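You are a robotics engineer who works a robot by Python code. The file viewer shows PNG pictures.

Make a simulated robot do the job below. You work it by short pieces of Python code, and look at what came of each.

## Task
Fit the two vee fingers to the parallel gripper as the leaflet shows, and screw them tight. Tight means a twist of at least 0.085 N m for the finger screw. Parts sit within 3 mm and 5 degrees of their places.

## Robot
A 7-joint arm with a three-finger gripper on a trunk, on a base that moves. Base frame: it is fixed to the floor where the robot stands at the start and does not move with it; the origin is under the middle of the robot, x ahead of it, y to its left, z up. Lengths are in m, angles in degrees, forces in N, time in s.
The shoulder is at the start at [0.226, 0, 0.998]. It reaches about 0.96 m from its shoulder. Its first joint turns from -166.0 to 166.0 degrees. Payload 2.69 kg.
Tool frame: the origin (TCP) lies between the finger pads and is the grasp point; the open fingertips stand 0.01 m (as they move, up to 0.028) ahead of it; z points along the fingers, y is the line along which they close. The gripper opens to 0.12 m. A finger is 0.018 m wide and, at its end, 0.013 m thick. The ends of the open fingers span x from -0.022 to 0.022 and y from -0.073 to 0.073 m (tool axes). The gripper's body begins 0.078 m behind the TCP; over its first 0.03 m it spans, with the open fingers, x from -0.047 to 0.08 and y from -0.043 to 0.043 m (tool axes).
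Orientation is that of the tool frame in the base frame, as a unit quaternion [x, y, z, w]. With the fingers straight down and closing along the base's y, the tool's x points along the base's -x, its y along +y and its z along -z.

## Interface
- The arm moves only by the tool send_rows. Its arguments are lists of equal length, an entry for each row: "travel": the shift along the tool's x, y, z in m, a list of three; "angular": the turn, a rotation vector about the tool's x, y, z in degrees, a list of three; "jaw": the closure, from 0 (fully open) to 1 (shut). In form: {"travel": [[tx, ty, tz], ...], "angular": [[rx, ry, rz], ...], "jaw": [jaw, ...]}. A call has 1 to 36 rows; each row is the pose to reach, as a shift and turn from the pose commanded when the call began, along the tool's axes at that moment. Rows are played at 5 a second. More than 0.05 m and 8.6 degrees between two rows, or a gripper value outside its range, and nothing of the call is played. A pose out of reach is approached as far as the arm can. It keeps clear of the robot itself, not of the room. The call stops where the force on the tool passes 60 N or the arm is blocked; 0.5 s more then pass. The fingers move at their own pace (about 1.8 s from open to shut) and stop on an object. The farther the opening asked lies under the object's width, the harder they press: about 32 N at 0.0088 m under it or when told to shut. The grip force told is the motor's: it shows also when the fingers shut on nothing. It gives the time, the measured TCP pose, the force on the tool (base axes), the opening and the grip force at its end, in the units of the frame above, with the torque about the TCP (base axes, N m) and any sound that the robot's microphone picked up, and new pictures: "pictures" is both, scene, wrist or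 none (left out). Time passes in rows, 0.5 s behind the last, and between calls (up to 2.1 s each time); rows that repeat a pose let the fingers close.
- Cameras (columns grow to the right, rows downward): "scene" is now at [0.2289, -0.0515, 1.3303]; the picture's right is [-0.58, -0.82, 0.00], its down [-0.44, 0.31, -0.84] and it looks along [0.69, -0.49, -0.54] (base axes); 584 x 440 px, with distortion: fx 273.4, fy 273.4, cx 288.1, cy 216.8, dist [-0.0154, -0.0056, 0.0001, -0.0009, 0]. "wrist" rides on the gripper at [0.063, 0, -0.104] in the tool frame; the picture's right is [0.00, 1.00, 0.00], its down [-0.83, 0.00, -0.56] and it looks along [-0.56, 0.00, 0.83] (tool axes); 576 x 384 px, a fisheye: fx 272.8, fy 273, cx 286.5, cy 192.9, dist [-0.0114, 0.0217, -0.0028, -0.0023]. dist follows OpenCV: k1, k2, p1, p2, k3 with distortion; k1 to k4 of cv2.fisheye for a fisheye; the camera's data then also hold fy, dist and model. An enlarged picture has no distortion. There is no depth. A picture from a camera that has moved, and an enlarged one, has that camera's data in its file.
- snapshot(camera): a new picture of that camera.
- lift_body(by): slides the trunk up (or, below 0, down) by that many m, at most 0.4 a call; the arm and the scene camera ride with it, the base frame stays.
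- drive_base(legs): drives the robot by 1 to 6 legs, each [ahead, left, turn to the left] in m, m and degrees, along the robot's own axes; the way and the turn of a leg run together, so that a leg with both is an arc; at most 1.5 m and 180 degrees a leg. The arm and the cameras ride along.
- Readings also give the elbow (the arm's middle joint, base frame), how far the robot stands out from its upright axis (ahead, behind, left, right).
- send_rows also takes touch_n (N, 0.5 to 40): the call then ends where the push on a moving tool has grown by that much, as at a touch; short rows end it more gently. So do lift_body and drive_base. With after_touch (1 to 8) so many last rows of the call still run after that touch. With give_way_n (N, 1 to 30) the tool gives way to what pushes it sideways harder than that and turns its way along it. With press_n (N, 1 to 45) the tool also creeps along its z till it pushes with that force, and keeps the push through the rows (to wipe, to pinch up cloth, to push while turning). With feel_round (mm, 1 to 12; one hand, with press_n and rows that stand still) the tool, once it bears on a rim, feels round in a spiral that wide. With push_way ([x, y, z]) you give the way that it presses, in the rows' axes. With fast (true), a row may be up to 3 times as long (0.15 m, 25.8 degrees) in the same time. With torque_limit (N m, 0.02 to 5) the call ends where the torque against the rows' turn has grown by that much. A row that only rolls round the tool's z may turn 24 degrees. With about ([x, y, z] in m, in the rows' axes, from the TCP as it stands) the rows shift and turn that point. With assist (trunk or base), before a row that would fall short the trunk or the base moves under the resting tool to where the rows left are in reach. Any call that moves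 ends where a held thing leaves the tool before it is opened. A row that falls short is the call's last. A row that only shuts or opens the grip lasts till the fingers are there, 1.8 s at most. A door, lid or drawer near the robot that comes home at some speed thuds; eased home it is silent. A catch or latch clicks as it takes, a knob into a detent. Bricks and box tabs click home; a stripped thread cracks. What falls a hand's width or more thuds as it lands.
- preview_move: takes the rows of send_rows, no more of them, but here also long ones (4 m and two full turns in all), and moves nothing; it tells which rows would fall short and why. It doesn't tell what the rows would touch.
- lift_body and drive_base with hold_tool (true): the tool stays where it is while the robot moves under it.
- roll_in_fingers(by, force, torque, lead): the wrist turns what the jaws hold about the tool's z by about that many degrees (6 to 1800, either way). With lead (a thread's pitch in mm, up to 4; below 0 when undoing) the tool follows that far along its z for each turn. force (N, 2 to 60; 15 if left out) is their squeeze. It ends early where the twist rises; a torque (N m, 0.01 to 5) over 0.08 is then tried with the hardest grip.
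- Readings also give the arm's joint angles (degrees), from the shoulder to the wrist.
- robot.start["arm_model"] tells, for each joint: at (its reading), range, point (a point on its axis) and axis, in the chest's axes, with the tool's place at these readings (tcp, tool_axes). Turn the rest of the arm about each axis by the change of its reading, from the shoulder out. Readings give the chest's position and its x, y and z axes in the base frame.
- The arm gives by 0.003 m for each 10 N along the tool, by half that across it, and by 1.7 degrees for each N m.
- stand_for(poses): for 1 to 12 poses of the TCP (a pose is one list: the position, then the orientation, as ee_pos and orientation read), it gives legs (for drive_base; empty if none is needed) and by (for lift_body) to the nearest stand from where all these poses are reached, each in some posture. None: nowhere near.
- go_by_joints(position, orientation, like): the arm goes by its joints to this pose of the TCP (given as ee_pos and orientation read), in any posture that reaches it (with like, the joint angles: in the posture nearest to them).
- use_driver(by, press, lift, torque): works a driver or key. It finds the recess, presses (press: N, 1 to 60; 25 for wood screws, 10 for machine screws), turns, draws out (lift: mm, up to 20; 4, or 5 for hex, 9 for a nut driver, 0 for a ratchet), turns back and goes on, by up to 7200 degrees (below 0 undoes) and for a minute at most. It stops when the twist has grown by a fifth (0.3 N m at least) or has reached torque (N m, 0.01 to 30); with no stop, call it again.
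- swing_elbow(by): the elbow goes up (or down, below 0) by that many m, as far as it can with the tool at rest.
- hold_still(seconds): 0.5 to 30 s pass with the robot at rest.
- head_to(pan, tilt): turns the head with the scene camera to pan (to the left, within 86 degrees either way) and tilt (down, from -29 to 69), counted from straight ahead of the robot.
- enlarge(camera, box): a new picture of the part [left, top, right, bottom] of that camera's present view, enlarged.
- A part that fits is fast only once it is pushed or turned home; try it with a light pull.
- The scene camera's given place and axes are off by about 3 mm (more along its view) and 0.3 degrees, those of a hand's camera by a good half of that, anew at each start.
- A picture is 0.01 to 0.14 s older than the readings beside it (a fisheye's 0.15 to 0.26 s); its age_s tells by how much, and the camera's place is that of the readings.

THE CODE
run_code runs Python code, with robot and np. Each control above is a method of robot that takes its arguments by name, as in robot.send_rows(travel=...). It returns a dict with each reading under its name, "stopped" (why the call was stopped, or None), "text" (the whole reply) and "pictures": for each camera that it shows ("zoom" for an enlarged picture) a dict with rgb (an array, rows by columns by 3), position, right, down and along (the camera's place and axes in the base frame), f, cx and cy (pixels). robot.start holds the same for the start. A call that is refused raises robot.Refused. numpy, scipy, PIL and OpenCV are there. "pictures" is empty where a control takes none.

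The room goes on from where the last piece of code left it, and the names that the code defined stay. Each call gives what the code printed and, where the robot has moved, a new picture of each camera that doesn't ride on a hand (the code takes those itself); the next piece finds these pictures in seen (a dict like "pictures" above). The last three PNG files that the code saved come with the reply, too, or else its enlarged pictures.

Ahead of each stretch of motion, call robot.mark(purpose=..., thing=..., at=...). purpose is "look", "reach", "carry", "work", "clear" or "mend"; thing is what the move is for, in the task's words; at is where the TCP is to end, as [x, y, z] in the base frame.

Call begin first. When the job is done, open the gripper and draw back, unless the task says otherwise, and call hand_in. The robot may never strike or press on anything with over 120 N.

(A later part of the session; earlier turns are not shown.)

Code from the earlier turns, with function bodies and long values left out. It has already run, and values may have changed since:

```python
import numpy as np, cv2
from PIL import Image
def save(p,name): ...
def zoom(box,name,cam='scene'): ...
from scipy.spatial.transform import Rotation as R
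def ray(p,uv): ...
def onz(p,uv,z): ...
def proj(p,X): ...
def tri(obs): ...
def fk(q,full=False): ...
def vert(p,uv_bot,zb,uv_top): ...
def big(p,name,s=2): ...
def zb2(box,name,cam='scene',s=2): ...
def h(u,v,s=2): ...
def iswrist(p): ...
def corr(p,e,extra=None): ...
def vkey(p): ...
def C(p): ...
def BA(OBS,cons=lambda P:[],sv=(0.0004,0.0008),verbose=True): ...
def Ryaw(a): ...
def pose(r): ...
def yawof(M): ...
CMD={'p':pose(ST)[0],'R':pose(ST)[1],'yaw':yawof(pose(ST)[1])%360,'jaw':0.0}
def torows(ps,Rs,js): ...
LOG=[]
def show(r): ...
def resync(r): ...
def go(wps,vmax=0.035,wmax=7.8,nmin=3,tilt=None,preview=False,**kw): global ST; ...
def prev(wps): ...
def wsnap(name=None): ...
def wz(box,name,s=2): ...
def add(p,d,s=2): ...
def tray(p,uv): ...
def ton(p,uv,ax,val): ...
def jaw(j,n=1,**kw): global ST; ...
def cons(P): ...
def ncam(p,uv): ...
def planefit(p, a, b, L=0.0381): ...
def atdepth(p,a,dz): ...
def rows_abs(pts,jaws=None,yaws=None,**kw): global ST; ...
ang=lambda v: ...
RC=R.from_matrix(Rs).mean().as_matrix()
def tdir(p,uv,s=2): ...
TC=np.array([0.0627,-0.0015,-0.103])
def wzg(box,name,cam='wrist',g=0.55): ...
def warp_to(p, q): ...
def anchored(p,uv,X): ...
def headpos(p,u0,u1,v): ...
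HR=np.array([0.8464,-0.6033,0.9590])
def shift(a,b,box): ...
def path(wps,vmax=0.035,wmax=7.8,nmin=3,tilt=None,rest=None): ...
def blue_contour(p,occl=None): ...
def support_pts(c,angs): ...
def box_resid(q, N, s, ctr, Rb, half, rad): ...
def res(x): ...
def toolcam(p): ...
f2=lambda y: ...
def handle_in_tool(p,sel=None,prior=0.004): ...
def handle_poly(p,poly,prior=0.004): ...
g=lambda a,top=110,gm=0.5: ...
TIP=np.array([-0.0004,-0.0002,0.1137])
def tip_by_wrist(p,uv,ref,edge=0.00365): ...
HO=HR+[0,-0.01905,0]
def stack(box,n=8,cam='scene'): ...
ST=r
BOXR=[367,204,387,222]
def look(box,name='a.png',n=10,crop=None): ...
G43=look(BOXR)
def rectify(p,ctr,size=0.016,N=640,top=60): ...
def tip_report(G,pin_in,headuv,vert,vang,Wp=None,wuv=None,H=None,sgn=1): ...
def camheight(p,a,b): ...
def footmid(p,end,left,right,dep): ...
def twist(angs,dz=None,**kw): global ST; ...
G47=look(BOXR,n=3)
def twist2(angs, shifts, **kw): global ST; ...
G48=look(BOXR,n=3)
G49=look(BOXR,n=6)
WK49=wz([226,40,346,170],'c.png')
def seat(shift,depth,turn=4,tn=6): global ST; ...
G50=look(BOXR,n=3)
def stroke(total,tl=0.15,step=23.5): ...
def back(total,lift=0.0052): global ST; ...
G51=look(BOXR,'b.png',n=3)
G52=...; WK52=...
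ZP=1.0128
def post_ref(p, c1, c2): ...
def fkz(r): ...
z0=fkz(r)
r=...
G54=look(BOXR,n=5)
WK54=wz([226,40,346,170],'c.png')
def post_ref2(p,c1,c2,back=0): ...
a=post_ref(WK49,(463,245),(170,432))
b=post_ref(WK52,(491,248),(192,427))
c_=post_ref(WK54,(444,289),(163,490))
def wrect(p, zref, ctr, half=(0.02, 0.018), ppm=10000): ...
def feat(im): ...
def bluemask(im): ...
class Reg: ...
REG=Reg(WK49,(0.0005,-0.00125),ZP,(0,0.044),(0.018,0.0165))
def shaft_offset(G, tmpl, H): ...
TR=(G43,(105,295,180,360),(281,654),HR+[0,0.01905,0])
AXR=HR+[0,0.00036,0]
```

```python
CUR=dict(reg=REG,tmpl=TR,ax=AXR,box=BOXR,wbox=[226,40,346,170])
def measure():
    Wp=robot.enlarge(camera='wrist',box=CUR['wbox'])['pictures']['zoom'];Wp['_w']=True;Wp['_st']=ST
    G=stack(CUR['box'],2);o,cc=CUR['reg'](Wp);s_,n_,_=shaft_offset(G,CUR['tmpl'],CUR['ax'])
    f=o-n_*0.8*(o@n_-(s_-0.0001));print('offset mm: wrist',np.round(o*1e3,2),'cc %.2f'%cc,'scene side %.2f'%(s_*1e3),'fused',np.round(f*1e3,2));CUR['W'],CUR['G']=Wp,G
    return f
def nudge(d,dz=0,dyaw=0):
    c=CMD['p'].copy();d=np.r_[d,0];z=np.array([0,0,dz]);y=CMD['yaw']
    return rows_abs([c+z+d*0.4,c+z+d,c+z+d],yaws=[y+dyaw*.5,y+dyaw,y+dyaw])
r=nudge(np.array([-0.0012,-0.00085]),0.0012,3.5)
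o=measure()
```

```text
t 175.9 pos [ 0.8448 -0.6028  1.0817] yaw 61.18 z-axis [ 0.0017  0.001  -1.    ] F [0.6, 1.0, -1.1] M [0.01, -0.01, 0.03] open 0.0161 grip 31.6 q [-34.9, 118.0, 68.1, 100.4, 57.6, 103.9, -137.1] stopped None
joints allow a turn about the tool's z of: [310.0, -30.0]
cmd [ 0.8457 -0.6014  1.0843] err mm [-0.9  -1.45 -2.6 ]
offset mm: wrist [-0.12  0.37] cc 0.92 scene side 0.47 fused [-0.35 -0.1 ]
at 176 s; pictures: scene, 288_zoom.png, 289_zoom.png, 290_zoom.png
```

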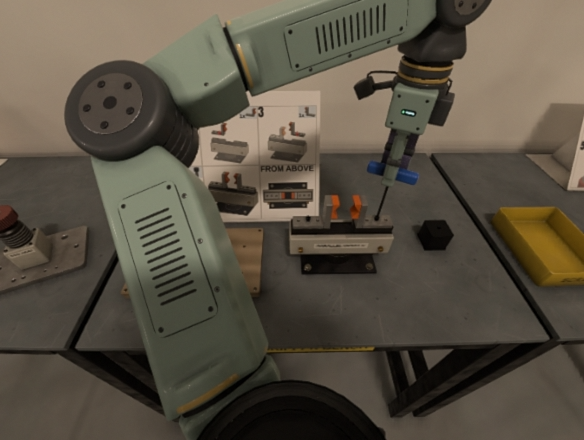

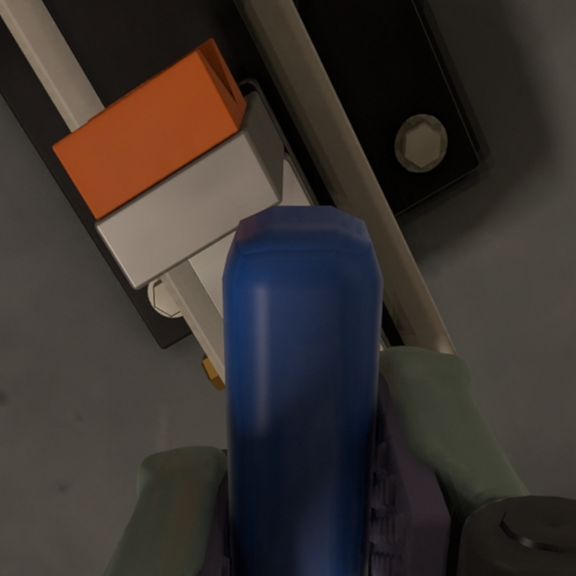

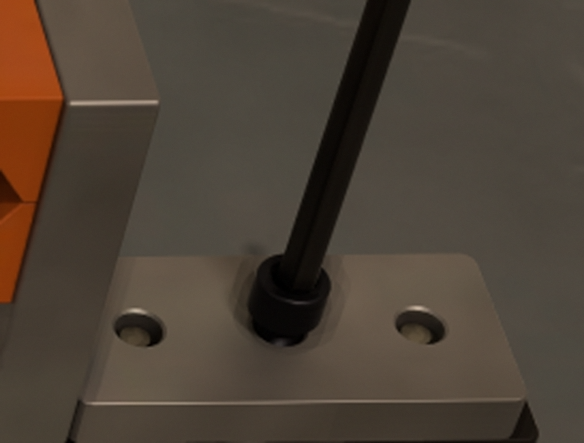

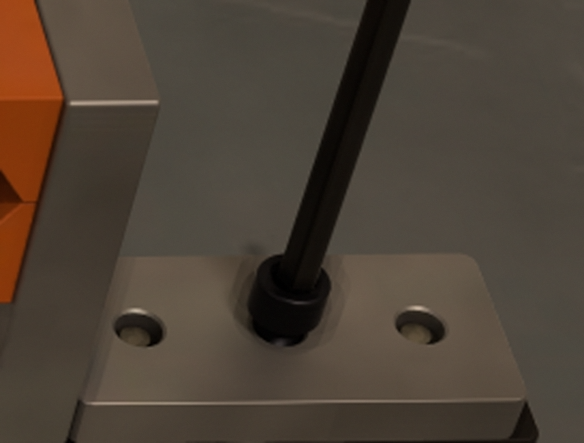

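```python
def seat2(depth,shift=(0,0),turn=4,tn=6):
    sx,sy=shift
    sh=[[sx*min(1,3*a),sy*min(1,3*a),-depth*a] for a in (.15,.32,.5,.67,.84,1,1)]
    an=list(turn*np.array([0,.15,.35,.6,.8,1,1]))
    global ST
    r=robot.send_rows(travel=[(CMD['R'].T@np.array(s_,float)).tolist() for s_ in sh],angular=[[0,0,float(a)] for a in an],jaw=[1.0]*len(an),touch_n=tn);ST=r;LOG.append(r);show(r)
    y=CMD['yaw']-turn;CMD['p']=CMD['p']+sh[-1]
    if r['stopped']:
        y=yawof(pose(r)[1]);y+=360*round((CMD['yaw']-y)/360);CMD['p'][2]=fkz(r)
    CMD['R']=R.from_euler('z',y-CMD['yaw'],degrees=True).as_matrix()@CMD['R'];CMD['yaw']=y
    print('z %.4f'%fkz(r),'yaw cmd %.1f'%CMD['yaw'])
    return r
def back(total,lift=0.0056):
    n=int(np.ceil((total-26)/23.5));mid=list(-np.linspace(14,total-12,n+1)[1:])
    an=[0,0,0,-14]+mid+[-(total-2),-total,-total]
    sh=[[0,0,lift*0.4],[0,0,lift*0.85]]+[[0,0,lift]]*(len(an)-2)
    global ST
    r=robot.send_rows(travel=[(CMD['R'].T@np.array(s_,float)).tolist() for s_ in sh],angular=[[0,0,float(a)] for a in an],jaw=[1.0]*len(an));ST=r;LOG.append(r);show(r)
    CMD['p']=CMD['p']+sh[-1];CMD['R']=R.from_euler('z',total,degrees=True).as_matrix()@CMD['R'];CMD['yaw']+=total
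    print('z %.4f'%fkz(r),'yaw cmd %.1f'%CMD['yaw'])
    return r
def savelast(): Image.fromarray(g(CUR['G']['rgb'],120,0.55)).save('a.png')
r=seat2(0.005)
if fkz(r)<1.0805:
    r=stroke(CMD['yaw']-119.5)
    if not r['stopped']: r=back(302)
o=measure();savelast()
```

```text
t 177.6 pos [ 0.8456 -0.6017  1.0793] yaw 57.23 z-axis [ 0.  0. -1.] F [-1.0, 0.2, 1.8] M [-0.01, 0.14, 0.01] open 0.0161 grip 31.7 q [-34.6, 117.0, 68.1, 100.5, 58.3, 104.2, -133.4] stopped None
joints allow a turn about the tool's z of: [310.0, -40.0]
z 1.0789 yaw cmd 417.1
t 180.8 pos [ 0.8447 -0.6014  1.0789] yaw 119.59 z-axis [-0.0014  0.0055 -1.    ] F [-1.3, 0.8, -1.0] M [0.03, 0.2, 0.0] open 0.0161 grip 32.4 q [-30.0, 108.1, 61.6, 100.7, 65.0, 113.0, 159.1] stopped None
joints allow a turn about the tool's z of: [10.0, -340.0]
fk z 1.0784 yaw cmd 119.5
t 185.0 pos [ 0.8455 -0.6001  1.085 ] yaw 61.59 z-axis [ 0.0034  0.002  -1.    ] F [-0.4, 0.7, -1.5] M [-0.01, 0.02, 0.04] open 0.0161 grip 31.7 q [-35.6, 119.2, 68.6, 100.4, 56.8, 103.0, -136.8] stopped None
joints allow a turn about the tool's z of: [310.0, -30.0]
z 1.0846 yaw cmd 421.5
offset mm: wrist [-0.23  0.72] cc 0.81 scene side -0.44 fused [-0.23  0.71]
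at 185 s; pictures: scene, a.png
```

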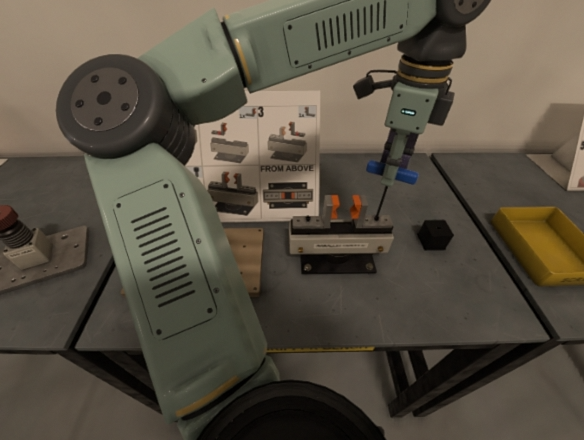

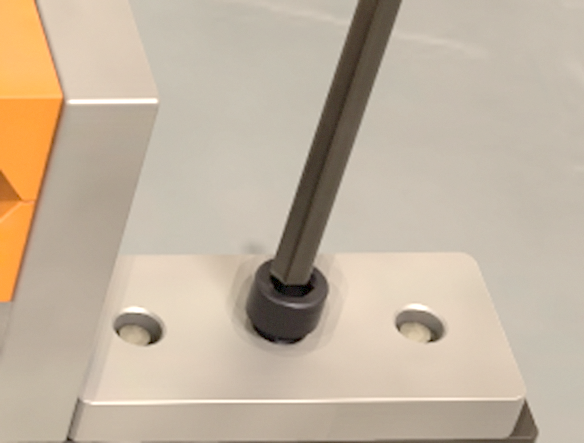

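```python
def head_height(n=6,name='a.png'):
    G=look(CUR['box'],name,n=n);_,_,qs=shaft_offset(G,CUR['tmpl'],CUR['ax']);CUR['qs']=qs
    # lower rim of the head, nearest to the camera: first dark row from below along the screw's front
    H=CUR['ax'];e=qs['position']-H;e[2]=0;e/=np.linalg.norm(e)
    zs=np.linspace(-0.003,0.013,161);uv=proj(qs,H+e*0.00485+np.outer(zs,[0,0,1]))
    a=cv2.remap(G['rgb'].mean(-1).astype(np.float32),uv[None,:,0].astype(np.float32),uv[None,:,1].astype(np.float32),cv2.INTER_LINEAR)[0]
    return zs,a
def rim(G):
    _,_,qs=shaft_offset(G,CUR['tmpl'],CUR['ax']);H=CUR['ax'];e=qs['position']-H;e[2]=0;e/=np.linalg.norm(e)
    zs=np.linspace(0.003,0.0125,191);uv=proj(qs,H+e*0.0046+np.outer(zs,[0,0,1]))
    a=cv2.remap(G['rgb'].mean(-1).astype(np.float32),uv[None,:,0].astype(np.float32),uv[None,:,1].astype(np.float32),cv2.INTER_CUBIC)[0]
    return zs[np.argmax(np.convolve(a,np.ones(5),'same'))]*1e3
print('rim heights',[round(rim(G),2) for G in (G43,G48,G51,G54,CUR['G'])])
r=seat2(0.0066,(0.0001,-0.0005))
if fkz(r)<1.0797:
    r=stroke(CMD['yaw']-119.5)
    if not r['stopped']: r=back(302,0.005)
o=measure();savelast();print('rim',rim(CUR['G']))
```

```text
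rim heights [np.float64(10.45), np.float64(10.05), np.float64(9.2), np.float64(9.2), np.float64(8.45)]
t 186.7 pos [ 0.8464 -0.6008  1.0801] yaw 57.49 z-axis [ 0.0074 -0.0051 -1.    ] F [1.9, -0.8, 1.4] M [-0.06, -0.18, 0.02] open 0.0161 grip 31.7 q [-35.6, 118.1, 68.4, 101.2, 57.7, 102.8, -133.3] stopped None
joints allow a turn about the tool's z of: [310.0, -40.0]
z 1.0793 yaw cmd 417.5
t 190.2 pos [ 0.846  -0.602   1.0787] yaw 119.59 z-axis [-0.0017  0.001  -1.    ] F [-1.7, 0.5, -0.1] M [0.02, 0.23, 0.02] open 0.0161 grip 31.2 q [-30.3, 108.3, 61.8, 100.8, 64.7, 112.5, 159.3] stopped None
joints allow a turn about the tool's z of: [10.0, -340.0]
fk z 1.0779 yaw cmd 119.5
t 194.1 pos [ 0.8464 -0.6018  1.0815] yaw 61.69 z-axis [ 0.0007  0.0027 -1.    ] F [-0.4, 0.9, -0.1] M [-0.01, -0.06, 0.01] open 0.0161 grip 31.6 q [-35.0, 118.2, 68.5, 100.4, 57.6, 103.6, -137.4] stopped None
joints allow a turn about the tool's z of: [310.0, -30.0]
z 1.0814 yaw cmd 421.5
offset mm: wrist [-0.14 -0.31] cc 0.97 scene side 0.08 fused [-0.02 -0.05]
rim 7.6000000000000005
at 194 s; pictures: scene, a.png
```

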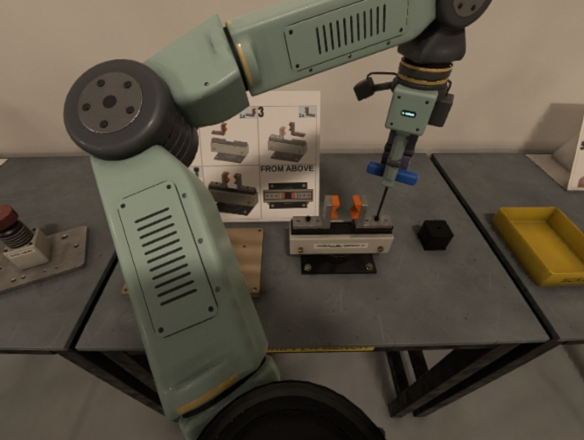

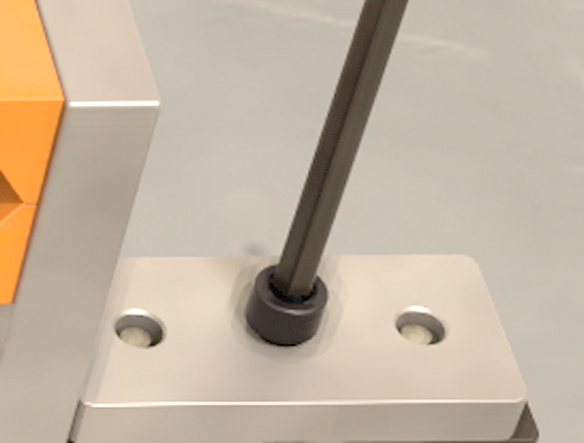

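```python
r=seat2(0.005)
if fkz(r)<1.079:
    r=stroke(CMD['yaw']-119.5)
    if not r['stopped']: r=back(302,0.005)
o=measure();G55=look(BOXR,n=6);print('rim',rim(G55))
```

```text
t 195.8 pos [ 0.8462 -0.6017  1.0775] yaw 57.80 z-axis [ 0.0054 -0.0016 -1.    ] F [0.3, 0.9, 1.0] M [-0.02, -0.01, 0.0] open 0.0161 grip 31.7 q [-35.0, 117.2, 68.2, 101.1, 58.3, 103.5, -133.8] stopped None
joints allow a turn about the tool's z of: [310.0, -40.0]
z 1.0773 yaw cmd 417.5
t 199.3 pos [ 0.8462 -0.6027  1.0782] yaw 119.84 z-axis [-0.0052  0.003  -1.    ] F [-2.2, 0.7, -1.9] M [0.16, 0.24, 0.01] open 0.0161 grip 31.8 q [-29.7, 107.6, 61.5, 100.6, 65.3, 113.4, 158.7] stopped None
joints allow a turn about the tool's z of: [10.0, -340.0]
fk z 1.0770 yaw cmd 119.5
t 203.2 pos [ 0.846  -0.6028  1.0828] yaw 61.59 z-axis [ 0.0041  0.0048 -1.    ] F [-0.3, -0.2, -1.1] M [-0.02, 0.07, 0.01] open 0.0161 grip 31.6 q [-35.3, 119.1, 69.0, 100.4, 57.0, 102.9, -136.9] stopped None
joints allow a turn about the tool's z of: [310.0, -30.0]
z 1.0834 yaw cmd 421.5
offset mm: wrist [ 0.54 -0.3 ] cc 0.88 scene side 0.05 fused [ 0.57 -0.24]
rim 6.750000000000001
at 203 s; pictures: scene, a.png
```

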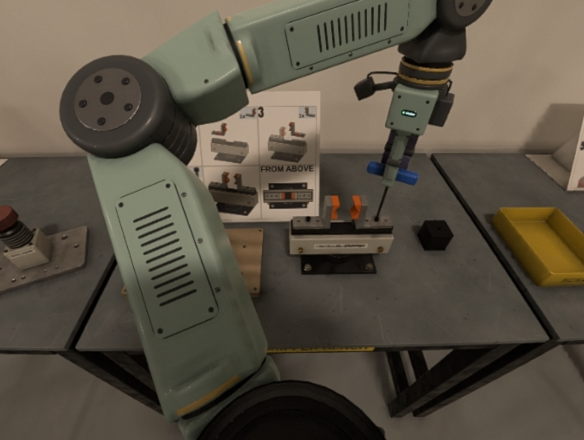

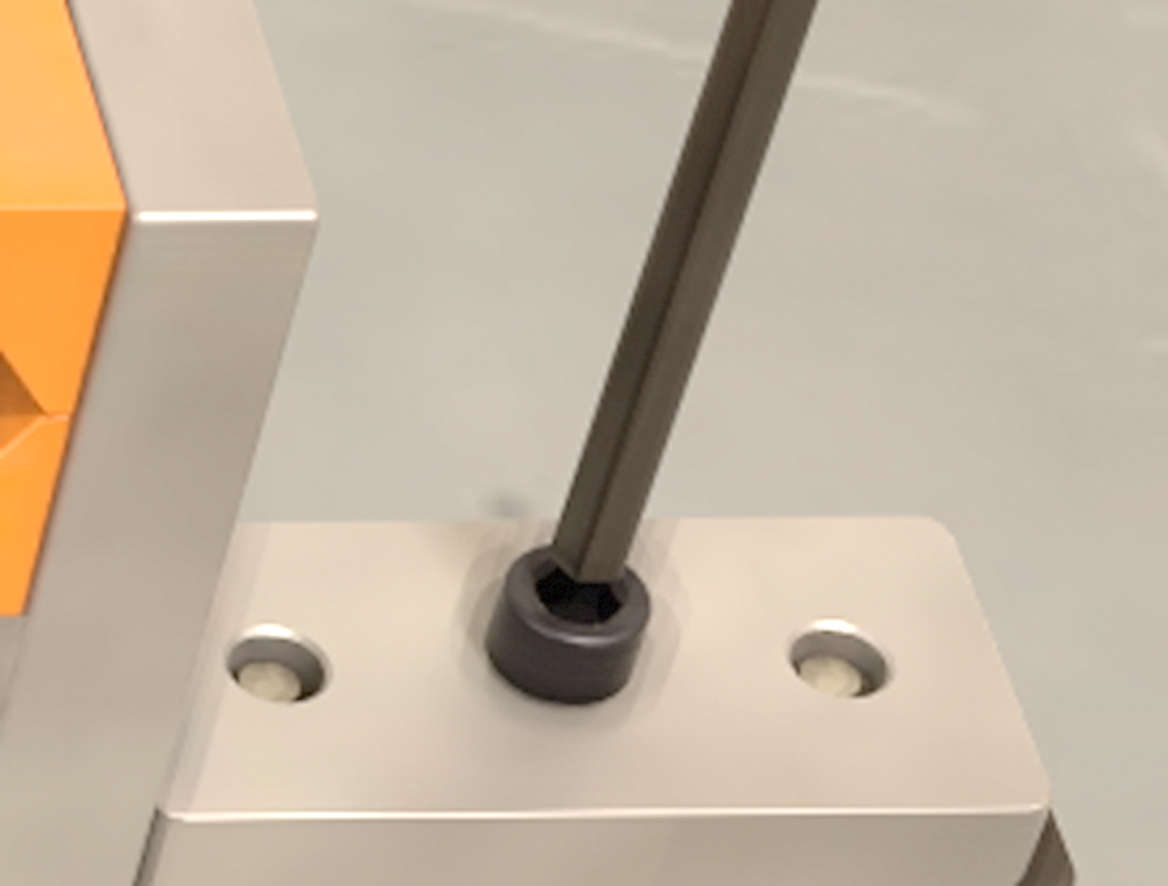

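```python
r=seat2(0.0072,(-0.0004,0.0002))
if fkz(r)<1.0785:
    an=[10,32,54,76,98,120,140,156,168]+list(np.arange(176,305,6.))
    r=twist2(an,[[0,0,0]],torque_limit=0.13)
G56=look(BOXR,n=4);print('rim',rim(G56))
```

```text
t 204.8 pos [ 0.8459 -0.6023  1.0777] yaw 57.90 z-axis [ 0.007   0.0039 -1.    ] F [0.8, 1.0, 1.7] M [0.02, -0.03, 0.0] open 0.0161 grip 31.6 q [-35.2, 118.1, 68.9, 101.1, 57.8, 102.8, -133.7] stopped None
joints allow a turn about the tool's z of: [310.0, -40.0]
z 1.0781 yaw cmd 417.5
t 211.4 pos [ 0.8461 -0.6017  1.0761] yaw 115.73 z-axis [ 0.0017 -0.0011 -1.    ] F [-0.3, -0.2, -0.7] M [-0.04, -0.01, 0.08] open 0.0161 grip 32.1 q [-30.5, 108.3, 61.9, 101.2, 64.8, 112.2, 163.0] stopped None
joints allow a turn about the tool's z of: [10.0, -340.0]
fk z 1.0765 yaw cmd 115.5
rim 6.050000000000001
at 211 s; pictures: scene, a.png
```

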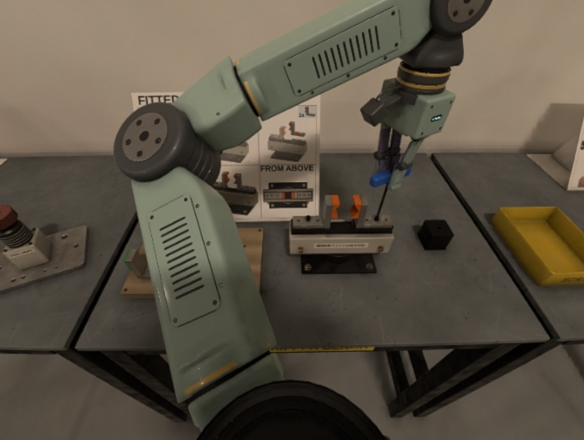

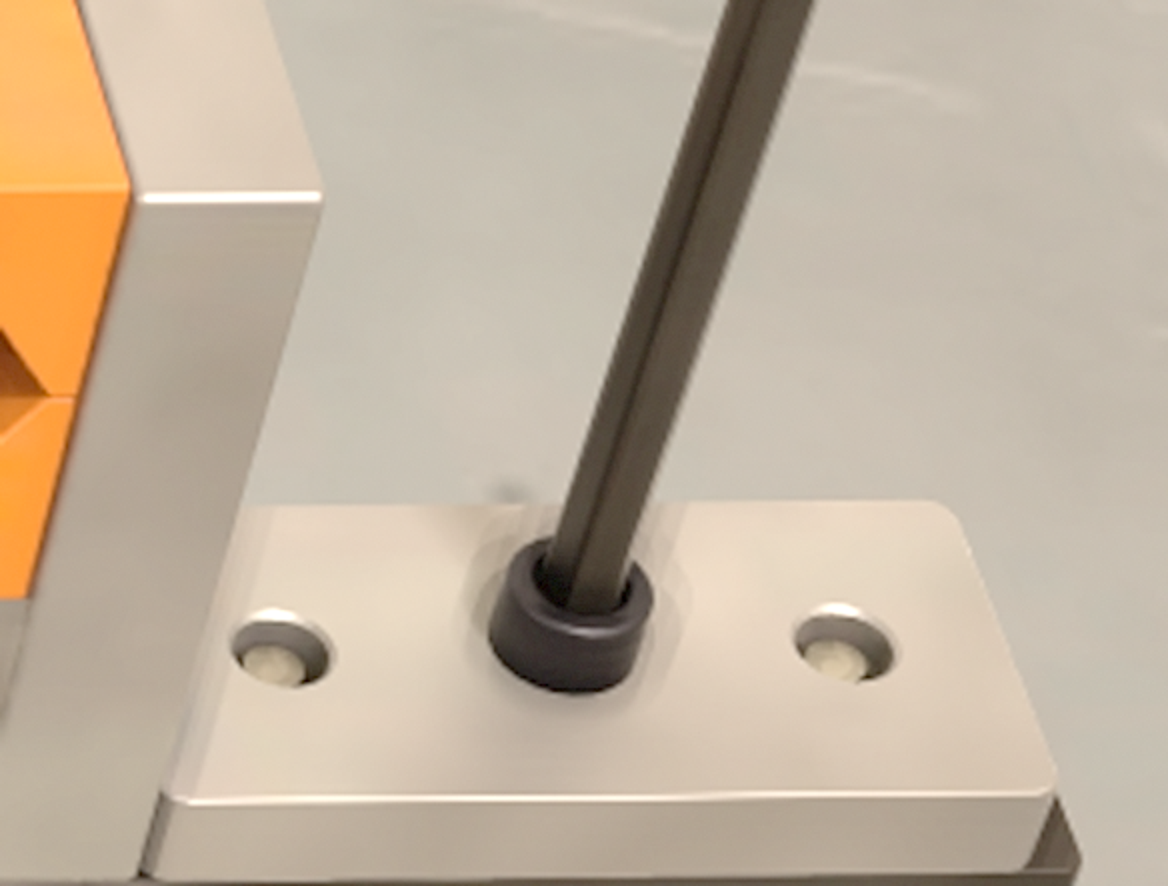

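```python
r=twist2([2,4,5.5,7,7,7],[[0,0,0]],torque_limit=0.1)
print(r['text'])
```

```text
t 213.5 pos [ 0.846  -0.6016  1.0761] yaw 108.64 z-axis [ 0.0033 -0.0023 -1.    ] F [0.3, -0.3, 3.3] M [-0.1, 0.02, 0.11] open 0.0161 grip 31.9 q [-30.0, 107.3, 61.1, 101.3, 65.7, 113.2, 169.6] stopped None
mean force: [-0.39, -0.49, 3.16]
joints allow a turn about the tool's z of: [0.0, -350.0]
fk z 1.0766 yaw cmd 108.5
time_s: 213.5
ee_pos: [0.846, -0.6016, 1.0761]
orientation: [0.583, 0.812, 0.0, 0.002]
ft_force: [0.3, -0.3, 3.3]
mean force: [-0.39, -0.49, 3.16]
moment: [-0.1, 0.02, 0.11]
opening: 0.0161
grip_force: 31.9
joint angles: [-30.0, 107.3, 61.1, 101.3, 65.7, 113.2, 169.6]
elbow: [0.7685, -0.2866, 1.1544]
joints allow a turn about the tool's z of: [0.0, -350.0]
trunk travel left (down, up): [-0.611, 0.003]
robot x, y, heading: [0.2297, -0.4199, -1.0]
stands out: [0.666, 0.306, 0.306, 0.306]
chest position: [0.355, -0.4201, 1.0333]
chest axes: [[0.9999, -0.0155, 0.0002], [0.0155, 0.9999, 0.0], [-0.0002, 0.0, 1.0]]
head pan, tilt: [-0.1, 44.9]
at 214 s; pictures: scene
```

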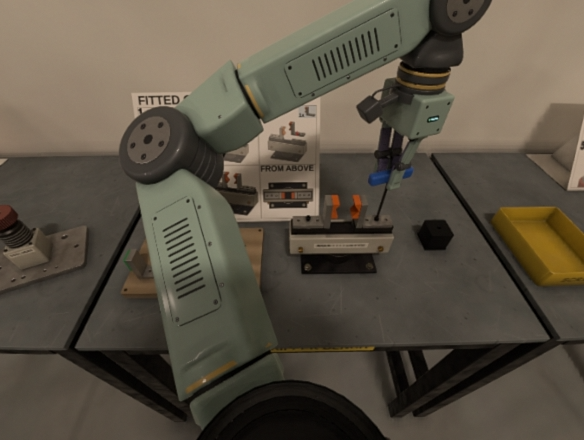

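```python
an=[-1.5,-3,-3,-3,-16,-38,-56,-63,-63];lift=0.0056
sh=[[0,0,0.0003],[0,0,lift*0.4],[0,0,lift*0.85]]+[[0,0,lift]]*6
r=robot.send_rows(travel=[(CMD['R'].T@np.array(s_,float)).tolist() for s_ in sh],angular=[[0,0,float(a)] for a in an],jaw=[1.0]*len(an));ST=r;LOG.append(r);show(r)
CMD['p']=CMD['p']+sh[-1];CMD['R']=R.from_euler('z',63,degrees=True).as_matrix()@CMD['R'];CMD['yaw']+=63
G57=look(BOXR,n=4);print('z',fkz(r),'side',shaft_offset(G57,TR,AXR)[0]*1e3,'rim',rim(G57))
WK57=wz([216,40,356,170],'c.png',s=1)
```

```text
t 215.5 pos [ 0.844  -0.6006  1.0817] yaw 171.62 z-axis [ 0.0098 -0.0027 -0.9999] F [-0.5, -0.3, -1.9] M [-0.02, 0.01, 0.04] open 0.0161 grip 32.0 q [-35.1, 116.9, 67.3, 101.3, 58.6, 104.0, 111.7] stopped None
joints allow a turn about the tool's z of: [60.0, -280.0]
z 1.0815945368091304 side -1.1144906437427498 rim 6.050000000000001
at 216 s; pictures: scene, a.png, c.png
```

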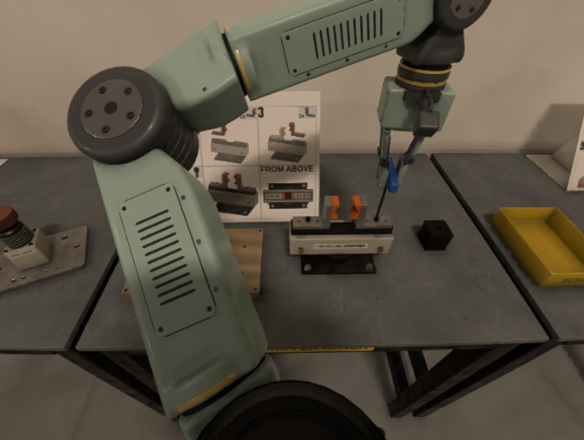

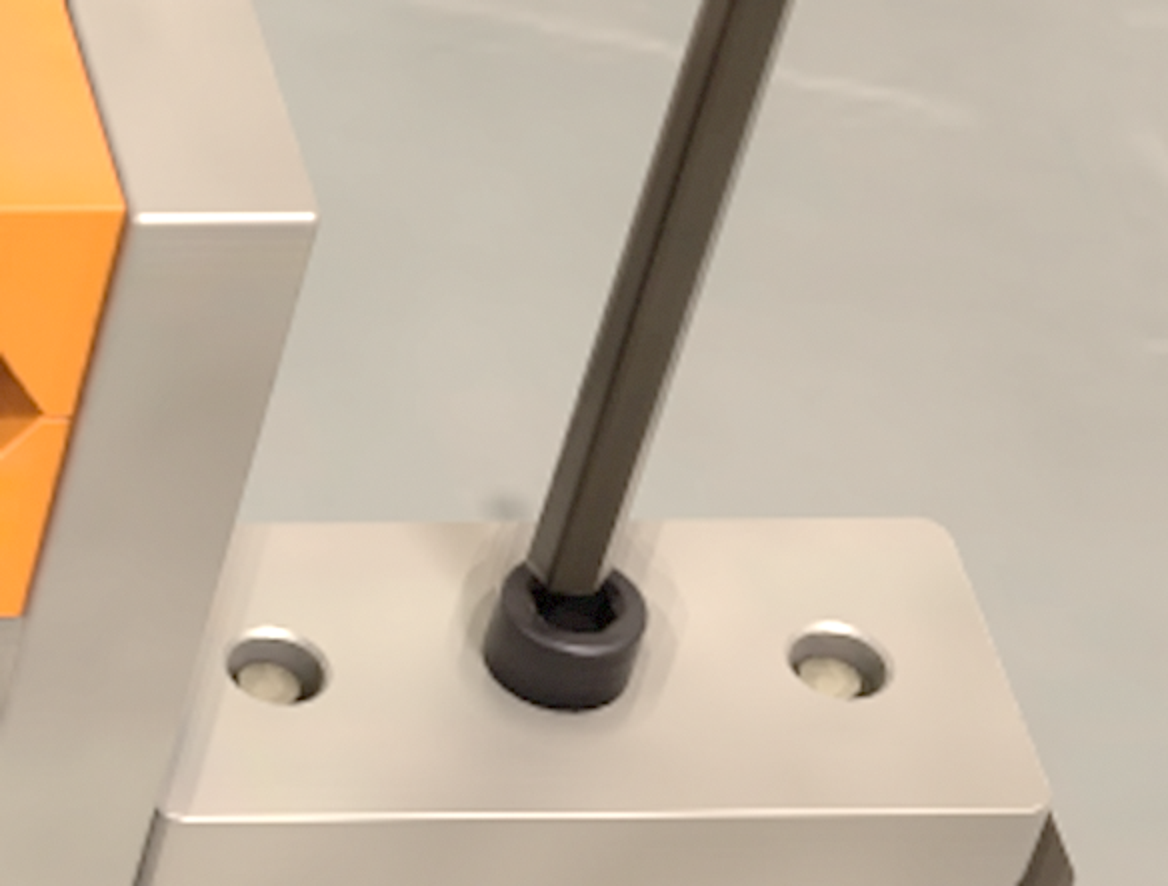

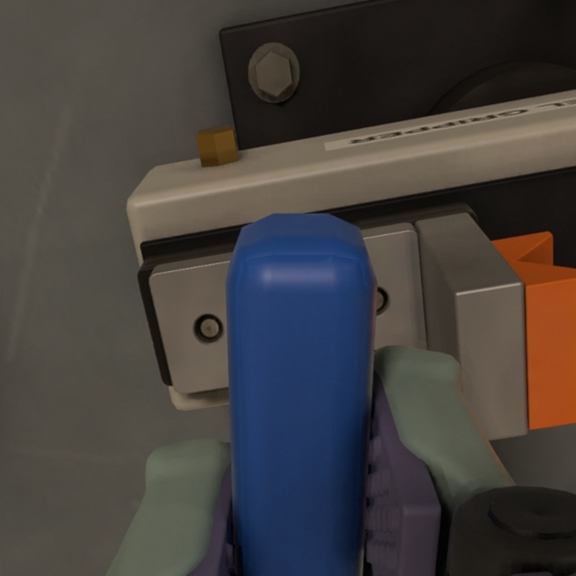

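```python
def by_pins(p,a,b):
    t,M=pose(p['_st']);d1=M@tdir(p,a,1);d2=M@tdir(p,b,1);d1/=-d1[2];d2/=-d2[2];s_=0.0381/np.linalg.norm(d1-d2)
    return (M@TIP-(M@TC+(d1+d2)/2*s_))*1e3,s_,C(p)['position'][2]-HR[2]
print(by_pins(WK57,(208.5,328.5),(375.5,301)))
print(tip_by_wrist(WK57,(2*208.5+.5,2*328.5+.5),HO,0)*1e3-AXR*1e3)
qs,head=tip_report(G57,(276,664),(573,599),(549,592),141.6)
```

```text
(array([2.1943, 0.1413, 6.937 ]), np.float64(0.22298864090989384), np.float64(0.2243106982698294))
[ 1.3825 -0.0596  8.2591]
head [0.     0.2338 5.9453]
-0.001 scene: tip - head [-1.      1.5545  3.967 ]
0 scene: tip - head [0.     1.0778 2.9509]
0.001 scene: tip - head [1.     0.6011 1.9348]
at 216 s; pictures: none, as the robot has not moved
```

```python
r=nudge(np.array([-0.0013,-0.0002]))
G58=stack(BOXR,2);side=shaft_offset(G58,TR,AXR)[0];print('side',side*1e3)
if abs(side-0.0001)<0.0007:
    r=seat2(0.0056,turn=3)
    if fkz(r)<1.0782:
        r=twist2([2,4,6,8,10,12,14,16,16],[[0,0,0]],torque_limit=0.16)
G59=look(BOXR,n=3);print(rim(G59))
```

```text
t 216.2 pos [ 0.8429 -0.6007  1.0819] yaw 171.51 z-axis [ 0.0098 -0.0027 -0.9999] F [0.3, -0.4, -1.0] M [-0.01, 0.02, 0.0] open 0.0161 grip 31.8 q [-35.1, 116.9, 67.3, 101.4, 58.6, 104.1, 111.7] stopped None
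joints allow a turn about the tool's z of: [60.0, -280.0]
cmd [ 0.8441 -0.6018  1.0817] err mm [-1.2   1.15  0.2 ]
side -0.6386146329535591
6.050000000000001
at 216 s; pictures: scene, a.png
```

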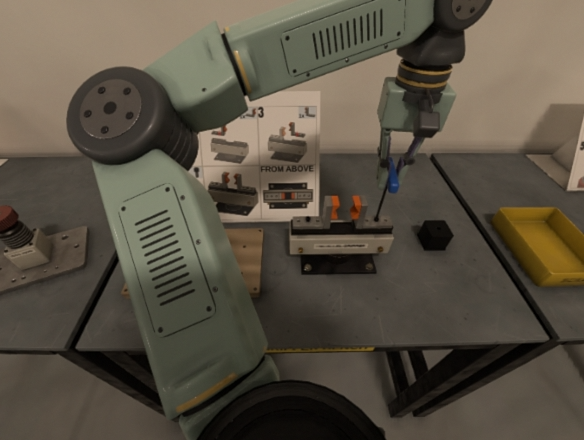

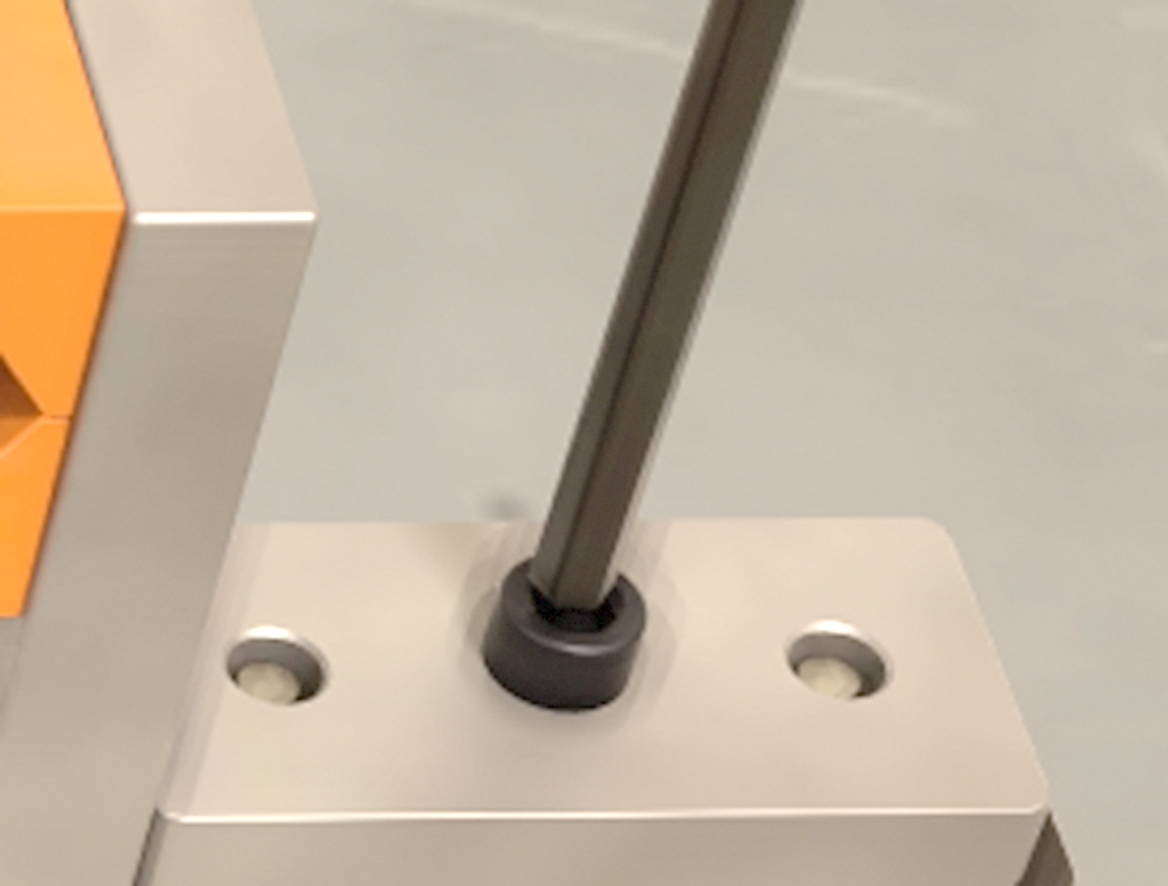

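```python
r=seat2(0.0056,(0,-0.0003),turn=3)
if fkz(r)<1.0782:
    r=twist2([2,4,6,8,10,12,14,16,16],[[0,0,0]],torque_limit=0.16)
G59=stack(BOXR,2);print(rim(G59));Image.fromarray(g(G59['rgb'],120,0.55)).save('a.png')
```

```text
t 217.8 pos [ 0.8433 -0.6027  1.0784] yaw 168.63 z-axis [ 0.0086  0.0052 -0.9999] F [1.2, -0.2, 5.6] M [0.01, -0.09, 0.03] open 0.0161 grip 31.7 q [-34.4, 116.4, 67.4, 101.5, 59.2, 104.6, 114.1] stopped None
joints allow a turn about the tool's z of: [60.0, -290.0]
z 1.0784 yaw cmd 168.5
5.9
at 218 s; pictures: scene, a.png
```

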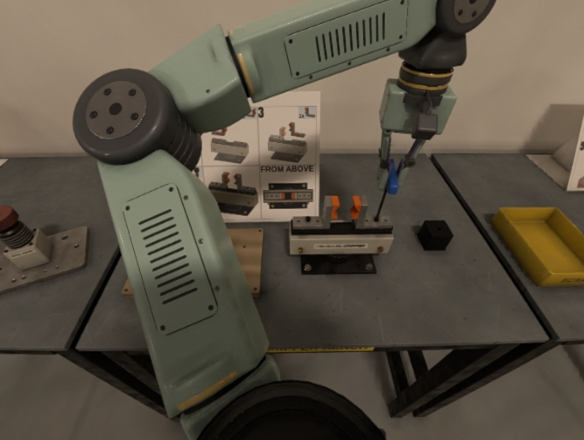

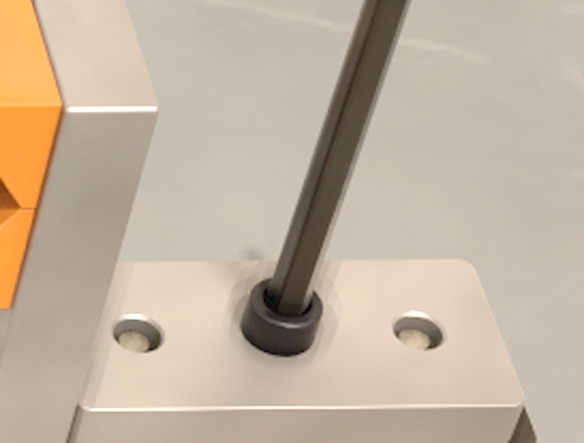

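```python
import inspect
print(ST['text'])
G=look(BOXR,'a.png',6)
print('rim',rim(G))
Wp=robot.enlarge(camera='wrist',box=CUR['wbox'])['pictures']['zoom']
Image.fromarray(Wp['rgb']).save('b.png')
print(CUR['wbox'])
```

```text
time_s: 217.8
ee_pos: [0.8433, -0.6027, 1.0784]
orientation: [0.099, 0.995, 0.003, 0.004]
ft_force: [1.2, -0.2, 5.6]
moment: [0.01, -0.09, 0.03]
opening: 0.0161
grip_force: 31.7
joint angles: [-34.4, 116.4, 67.4, 101.5, 59.2, 104.6, 114.1]
elbow: [0.7395, -0.2742, 1.2087]
joints allow a turn about the tool's z of: [60.0, -290.0]
trunk travel left (down, up): [-0.611, 0.003]
robot x, y, heading: [0.2297, -0.4199, -1.0]
stands out: [0.665, 0.306, 0.306, 0.306]
chest position: [0.3548, -0.4208, 1.0344]
chest axes: [[0.9999, -0.0154, 0.0002], [0.0154, 0.9999, -0.0001], [-0.0002, 0.0001, 1.0]]
head pan, tilt: [-0.1, 44.9]
rim 5.9
[226, 40, 346, 170]
at 218 s; pictures: a.png, b.png
```

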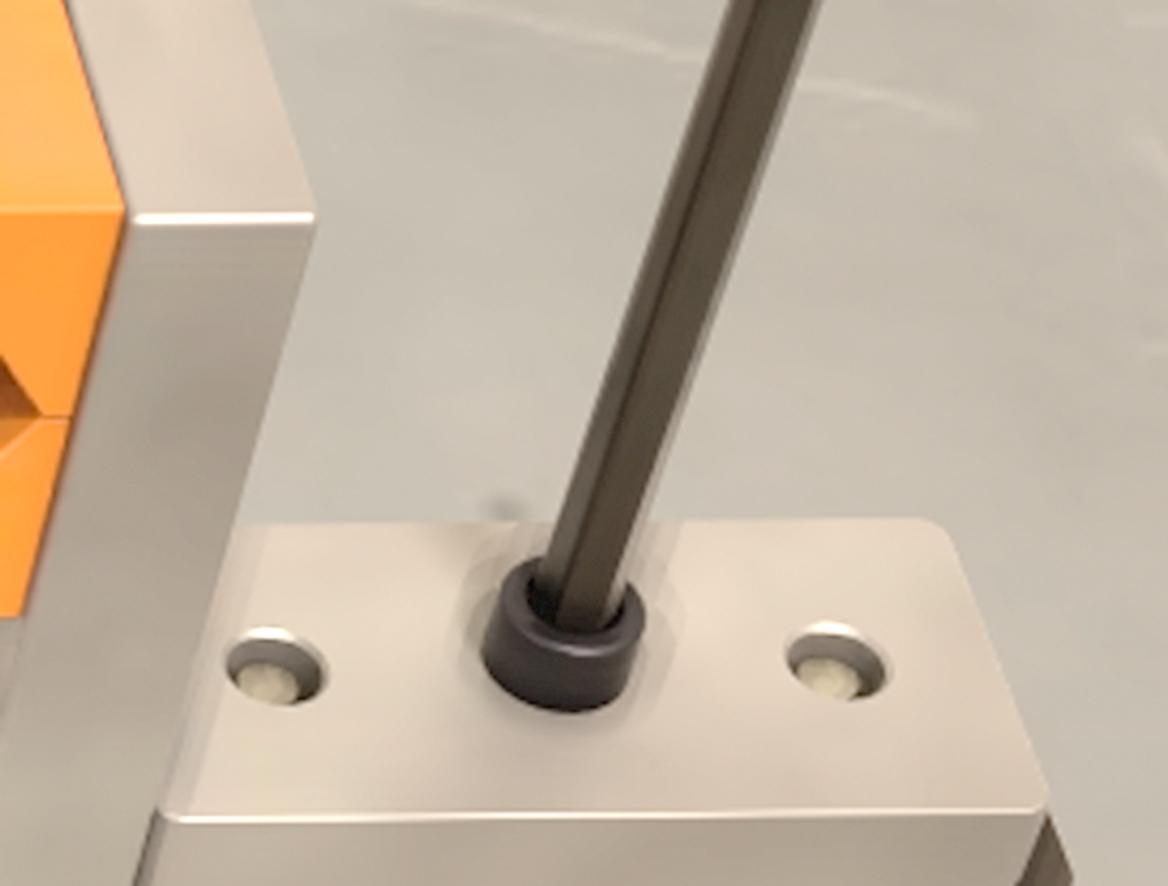

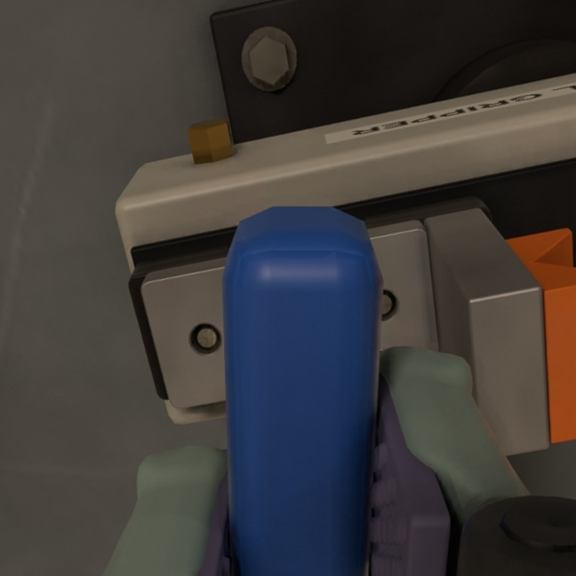

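```python
robot.mark(purpose='work',thing='right finger screw',at=[0.8441,-0.6021,1.0761])
r=twist2([2,4,6,8,10,12,14,16,16,16],[[0,0,0]],torque_limit=0.14)
print(r['text'])
```

```text
t 219.9 pos [ 0.8434 -0.6023  1.0785] yaw 152.93 z-axis [ 0.0092  0.004  -0.9999] F [1.6, 0.1, 6.8] M [0.02, -0.19, -0.02] open 0.0161 grip 31.9 q [-33.1, 113.6, 65.5, 101.5, 61.3, 107.1, 128.2] stopped None
mean force: [1.56, -0.24, 7.44]
joints allow a turn about the tool's z of: [40.0, -300.0]
fk z 1.0783 yaw cmd 152.5
time_s: 219.9
ee_pos: [0.8434, -0.6023, 1.0785]
orientation: [0.234, 0.972, 0.003, 0.004]
ft_force: [1.6, 0.1, 6.8]
mean force: [1.56, -0.24, 7.44]
moment: [0.02, -0.19, -0.02]
opening: 0.0161
grip_force: 31.9
joint angles: [-33.1, 113.6, 65.5, 101.5, 61.3, 107.1, 128.2]
elbow: [0.7463, -0.274, 1.192]
joints allow a turn about the tool's z of: [40.0, -300.0]
trunk travel left (down, up): [-0.611, 0.003]
robot x, y, heading: [0.2297, -0.4199, -1.0]
stands out: [0.665, 0.306, 0.306, 0.306]
chest position: [0.3547, -0.4208, 1.0344]
chest axes: [[0.9999, -0.0154, 0.0004], [0.0154, 0.9999, -0.0001], [-0.0004, 0.0001, 1.0]]
head pan, tilt: [-0.1, 44.9]
at 220 s; pictures: scene
```

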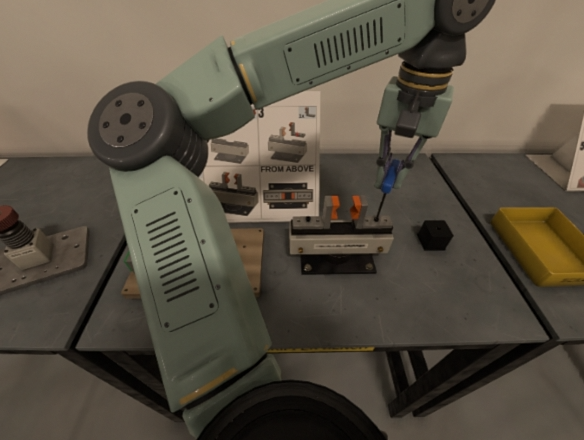

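```python
G=look(BOXR,'a.png',8)
print('rim',rim(G), shaft_offset(G,CUR['tmpl'],CUR['ax'])[:2])
for r_ in LOG[-22:]:
    p_,M_=pose(r_);print(r_['time_s'],p_,'yaw %.1f'%yawof(M_),'tip',np.round(p_+M_@TIP,4),r_['ft_force'],r_['moment'],r_['stopped'])
```

```text
rim 5.95 (np.float64(0.0002742565221248995), array([-0.4335, -0.9011]))
163.3 [ 0.8461 -0.6035  1.0848] yaw 61.6 tip [ 0.8454 -0.6037  0.9711] [0.2, -0.5, 0.0] [0.0, -0.02, -0.01] None
165.3 [ 0.8463 -0.6011  1.0808] yaw 57.7 tip [ 0.8458 -0.6016  0.9671] [1.2, 0.3, 4.5] [0.02, -0.16, -0.02] None
168.7 [ 0.8466 -0.6023  1.0798] yaw 119.3 tip [ 0.8457 -0.6025  0.9661] [-1.0, -1.0, 3.7] [-0.09, 0.11, 0.01] None
172.8 [ 0.846  -0.6029  1.0833] yaw 61.4 tip [ 0.8454 -0.6033  0.9696] [-0.5, -0.1, -0.6] [-0.06, 0.02, -0.03] None
175.2 [ 0.8468 -0.6013  1.0831] yaw 57.6 tip [ 0.8468 -0.6013  0.9694] [0.1, -0.3, 0.3] [0.01, -0.03, 0.02] stopped in row 9: the force on the tool changed by as much as was asked; the commanded pose now lies on the row's line, as far along as the tool got
175.9 [ 0.8448 -0.6028  1.0817] yaw 61.2 tip [ 0.8446 -0.6029  0.968 ] [0.6, 1.0, -1.1] [0.01, -0.01, 0.03] None
177.6 [ 0.8456 -0.6017  1.0793] yaw 57.2 tip [ 0.8452 -0.6019  0.9656] [-1.0, 0.2, 1.8] [-0.01, 0.14, 0.01] None
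180.8 [ 0.8447 -0.6014  1.0789] yaw 119.6 tip [ 0.8446 -0.6012  0.9652] [-1.3, 0.8, -1.0] [0.03, 0.2, 0.0] None
185.0 [ 0.8455 -0.6001  1.085 ] yaw 61.6 tip [ 0.8455 -0.6001  0.9713] [-0.4, 0.7, -1.5] [-0.01, 0.02, 0.04] None
186.7 [ 0.8464 -0.6008  1.0801] yaw 57.5 tip [ 0.8469 -0.6016  0.9664] [1.9, -0.8, 1.4] [-0.06, -0.18, 0.02] None
190.2 [ 0.846  -0.602   1.0787] yaw 119.6 tip [ 0.8458 -0.6023  0.965 ] [-1.7, 0.5, -0.1] [0.02, 0.23, 0.02] None
194.1 [ 0.8464 -0.6018  1.0815] yaw 61.7 tip [ 0.8461 -0.6017  0.9678] [-0.4, 0.9, -0.1] [-0.01, -0.06, 0.01] None
195.8 [ 0.8462 -0.6017  1.0775] yaw 57.8 tip [ 0.8464 -0.6021  0.9638] [0.3, 0.9, 1.0] [-0.02, -0.01, 0.0] None
199.3 [ 0.8462 -0.6027  1.0782] yaw 119.8 tip [ 0.8456 -0.6028  0.9645] [-2.2, 0.7, -1.9] [0.16, 0.24, 0.01] None
203.2 [ 0.846  -0.6028  1.0828] yaw 61.6 tip [ 0.8461 -0.6025  0.9691] [-0.3, -0.2, -1.1] [-0.02, 0.07, 0.01] None
204.8 [ 0.8459 -0.6023  1.0777] yaw 57.9 tip [ 0.8463 -0.6021  0.964 ] [0.8, 1.0, 1.7] [0.02, -0.03, 0.0] None
211.4 [ 0.8461 -0.6017  1.0761] yaw 115.7 tip [ 0.8463 -0.6023  0.9624] [-0.3, -0.2, -0.7] [-0.04, -0.01, 0.08] None
213.5 [ 0.846  -0.6016  1.0761] yaw 108.6 tip [ 0.8463 -0.6023  0.9624] [0.3, -0.3, 3.3] [-0.1, 0.02, 0.11] None
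215.5 [ 0.844  -0.6006  1.0817] yaw 171.6 tip [ 0.8455 -0.6012  0.968 ] [-0.5, -0.3, -1.9] [-0.02, 0.01, 0.04] None
216.2 [ 0.8429 -0.6007  1.0819] yaw 171.5 tip [ 0.8444 -0.6013  0.9682] [0.3, -0.4, -1.0] [-0.01, 0.02, 0.0] None
217.8 [ 0.8433 -0.6027  1.0784] yaw 168.6 tip [ 0.8446 -0.6024  0.9647] [1.2, -0.2, 5.6] [0.01, -0.09, 0.03] None
219.9 [ 0.8434 -0.6023  1.0785] yaw 152.9 tip [ 0.8447 -0.6022  0.9648] [1.6, 0.1, 6.8] [0.02, -0.19, -0.02] None
at 220 s; pictures: a.png
```

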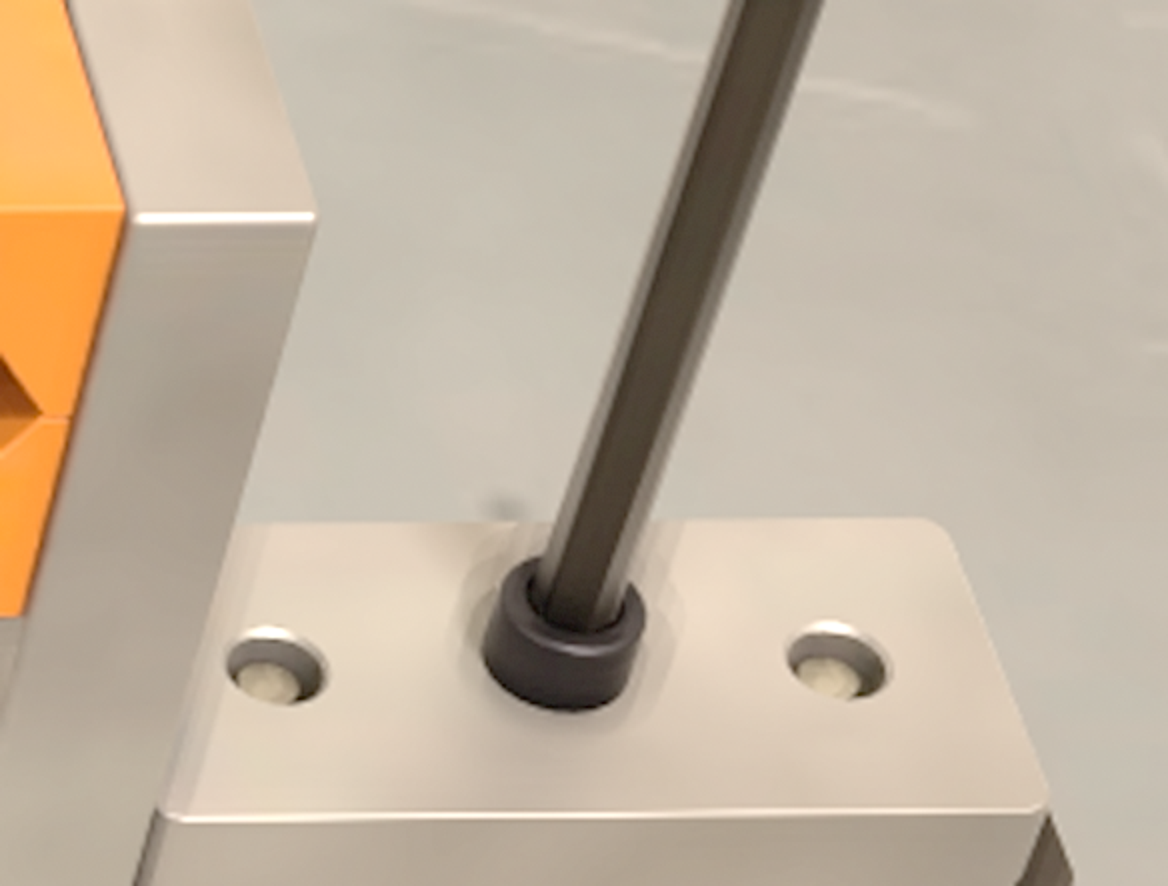

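```python
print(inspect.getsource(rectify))
Gh=CUR['G']
im=rectify(C(Gh),HR+[0,0,0.0056])
print(type(im), getattr(im,'shape',None))
Image.fromarray(g(Gh['rgb'],120,0.55)).resize((1168,880),Image.BICUBIC).save('b.png')
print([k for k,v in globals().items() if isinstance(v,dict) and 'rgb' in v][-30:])
```

```text
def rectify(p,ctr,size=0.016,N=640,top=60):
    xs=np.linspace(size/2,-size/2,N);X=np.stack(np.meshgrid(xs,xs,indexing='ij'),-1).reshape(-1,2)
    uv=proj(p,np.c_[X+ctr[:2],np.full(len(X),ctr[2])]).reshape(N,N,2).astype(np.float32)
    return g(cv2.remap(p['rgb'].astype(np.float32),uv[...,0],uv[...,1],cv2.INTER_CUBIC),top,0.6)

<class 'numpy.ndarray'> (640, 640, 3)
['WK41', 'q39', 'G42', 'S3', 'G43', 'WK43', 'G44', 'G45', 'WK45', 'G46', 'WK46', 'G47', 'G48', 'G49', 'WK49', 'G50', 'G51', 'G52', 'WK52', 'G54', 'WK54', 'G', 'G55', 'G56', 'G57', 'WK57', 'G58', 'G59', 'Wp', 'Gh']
at 220 s; pictures: b.png
```

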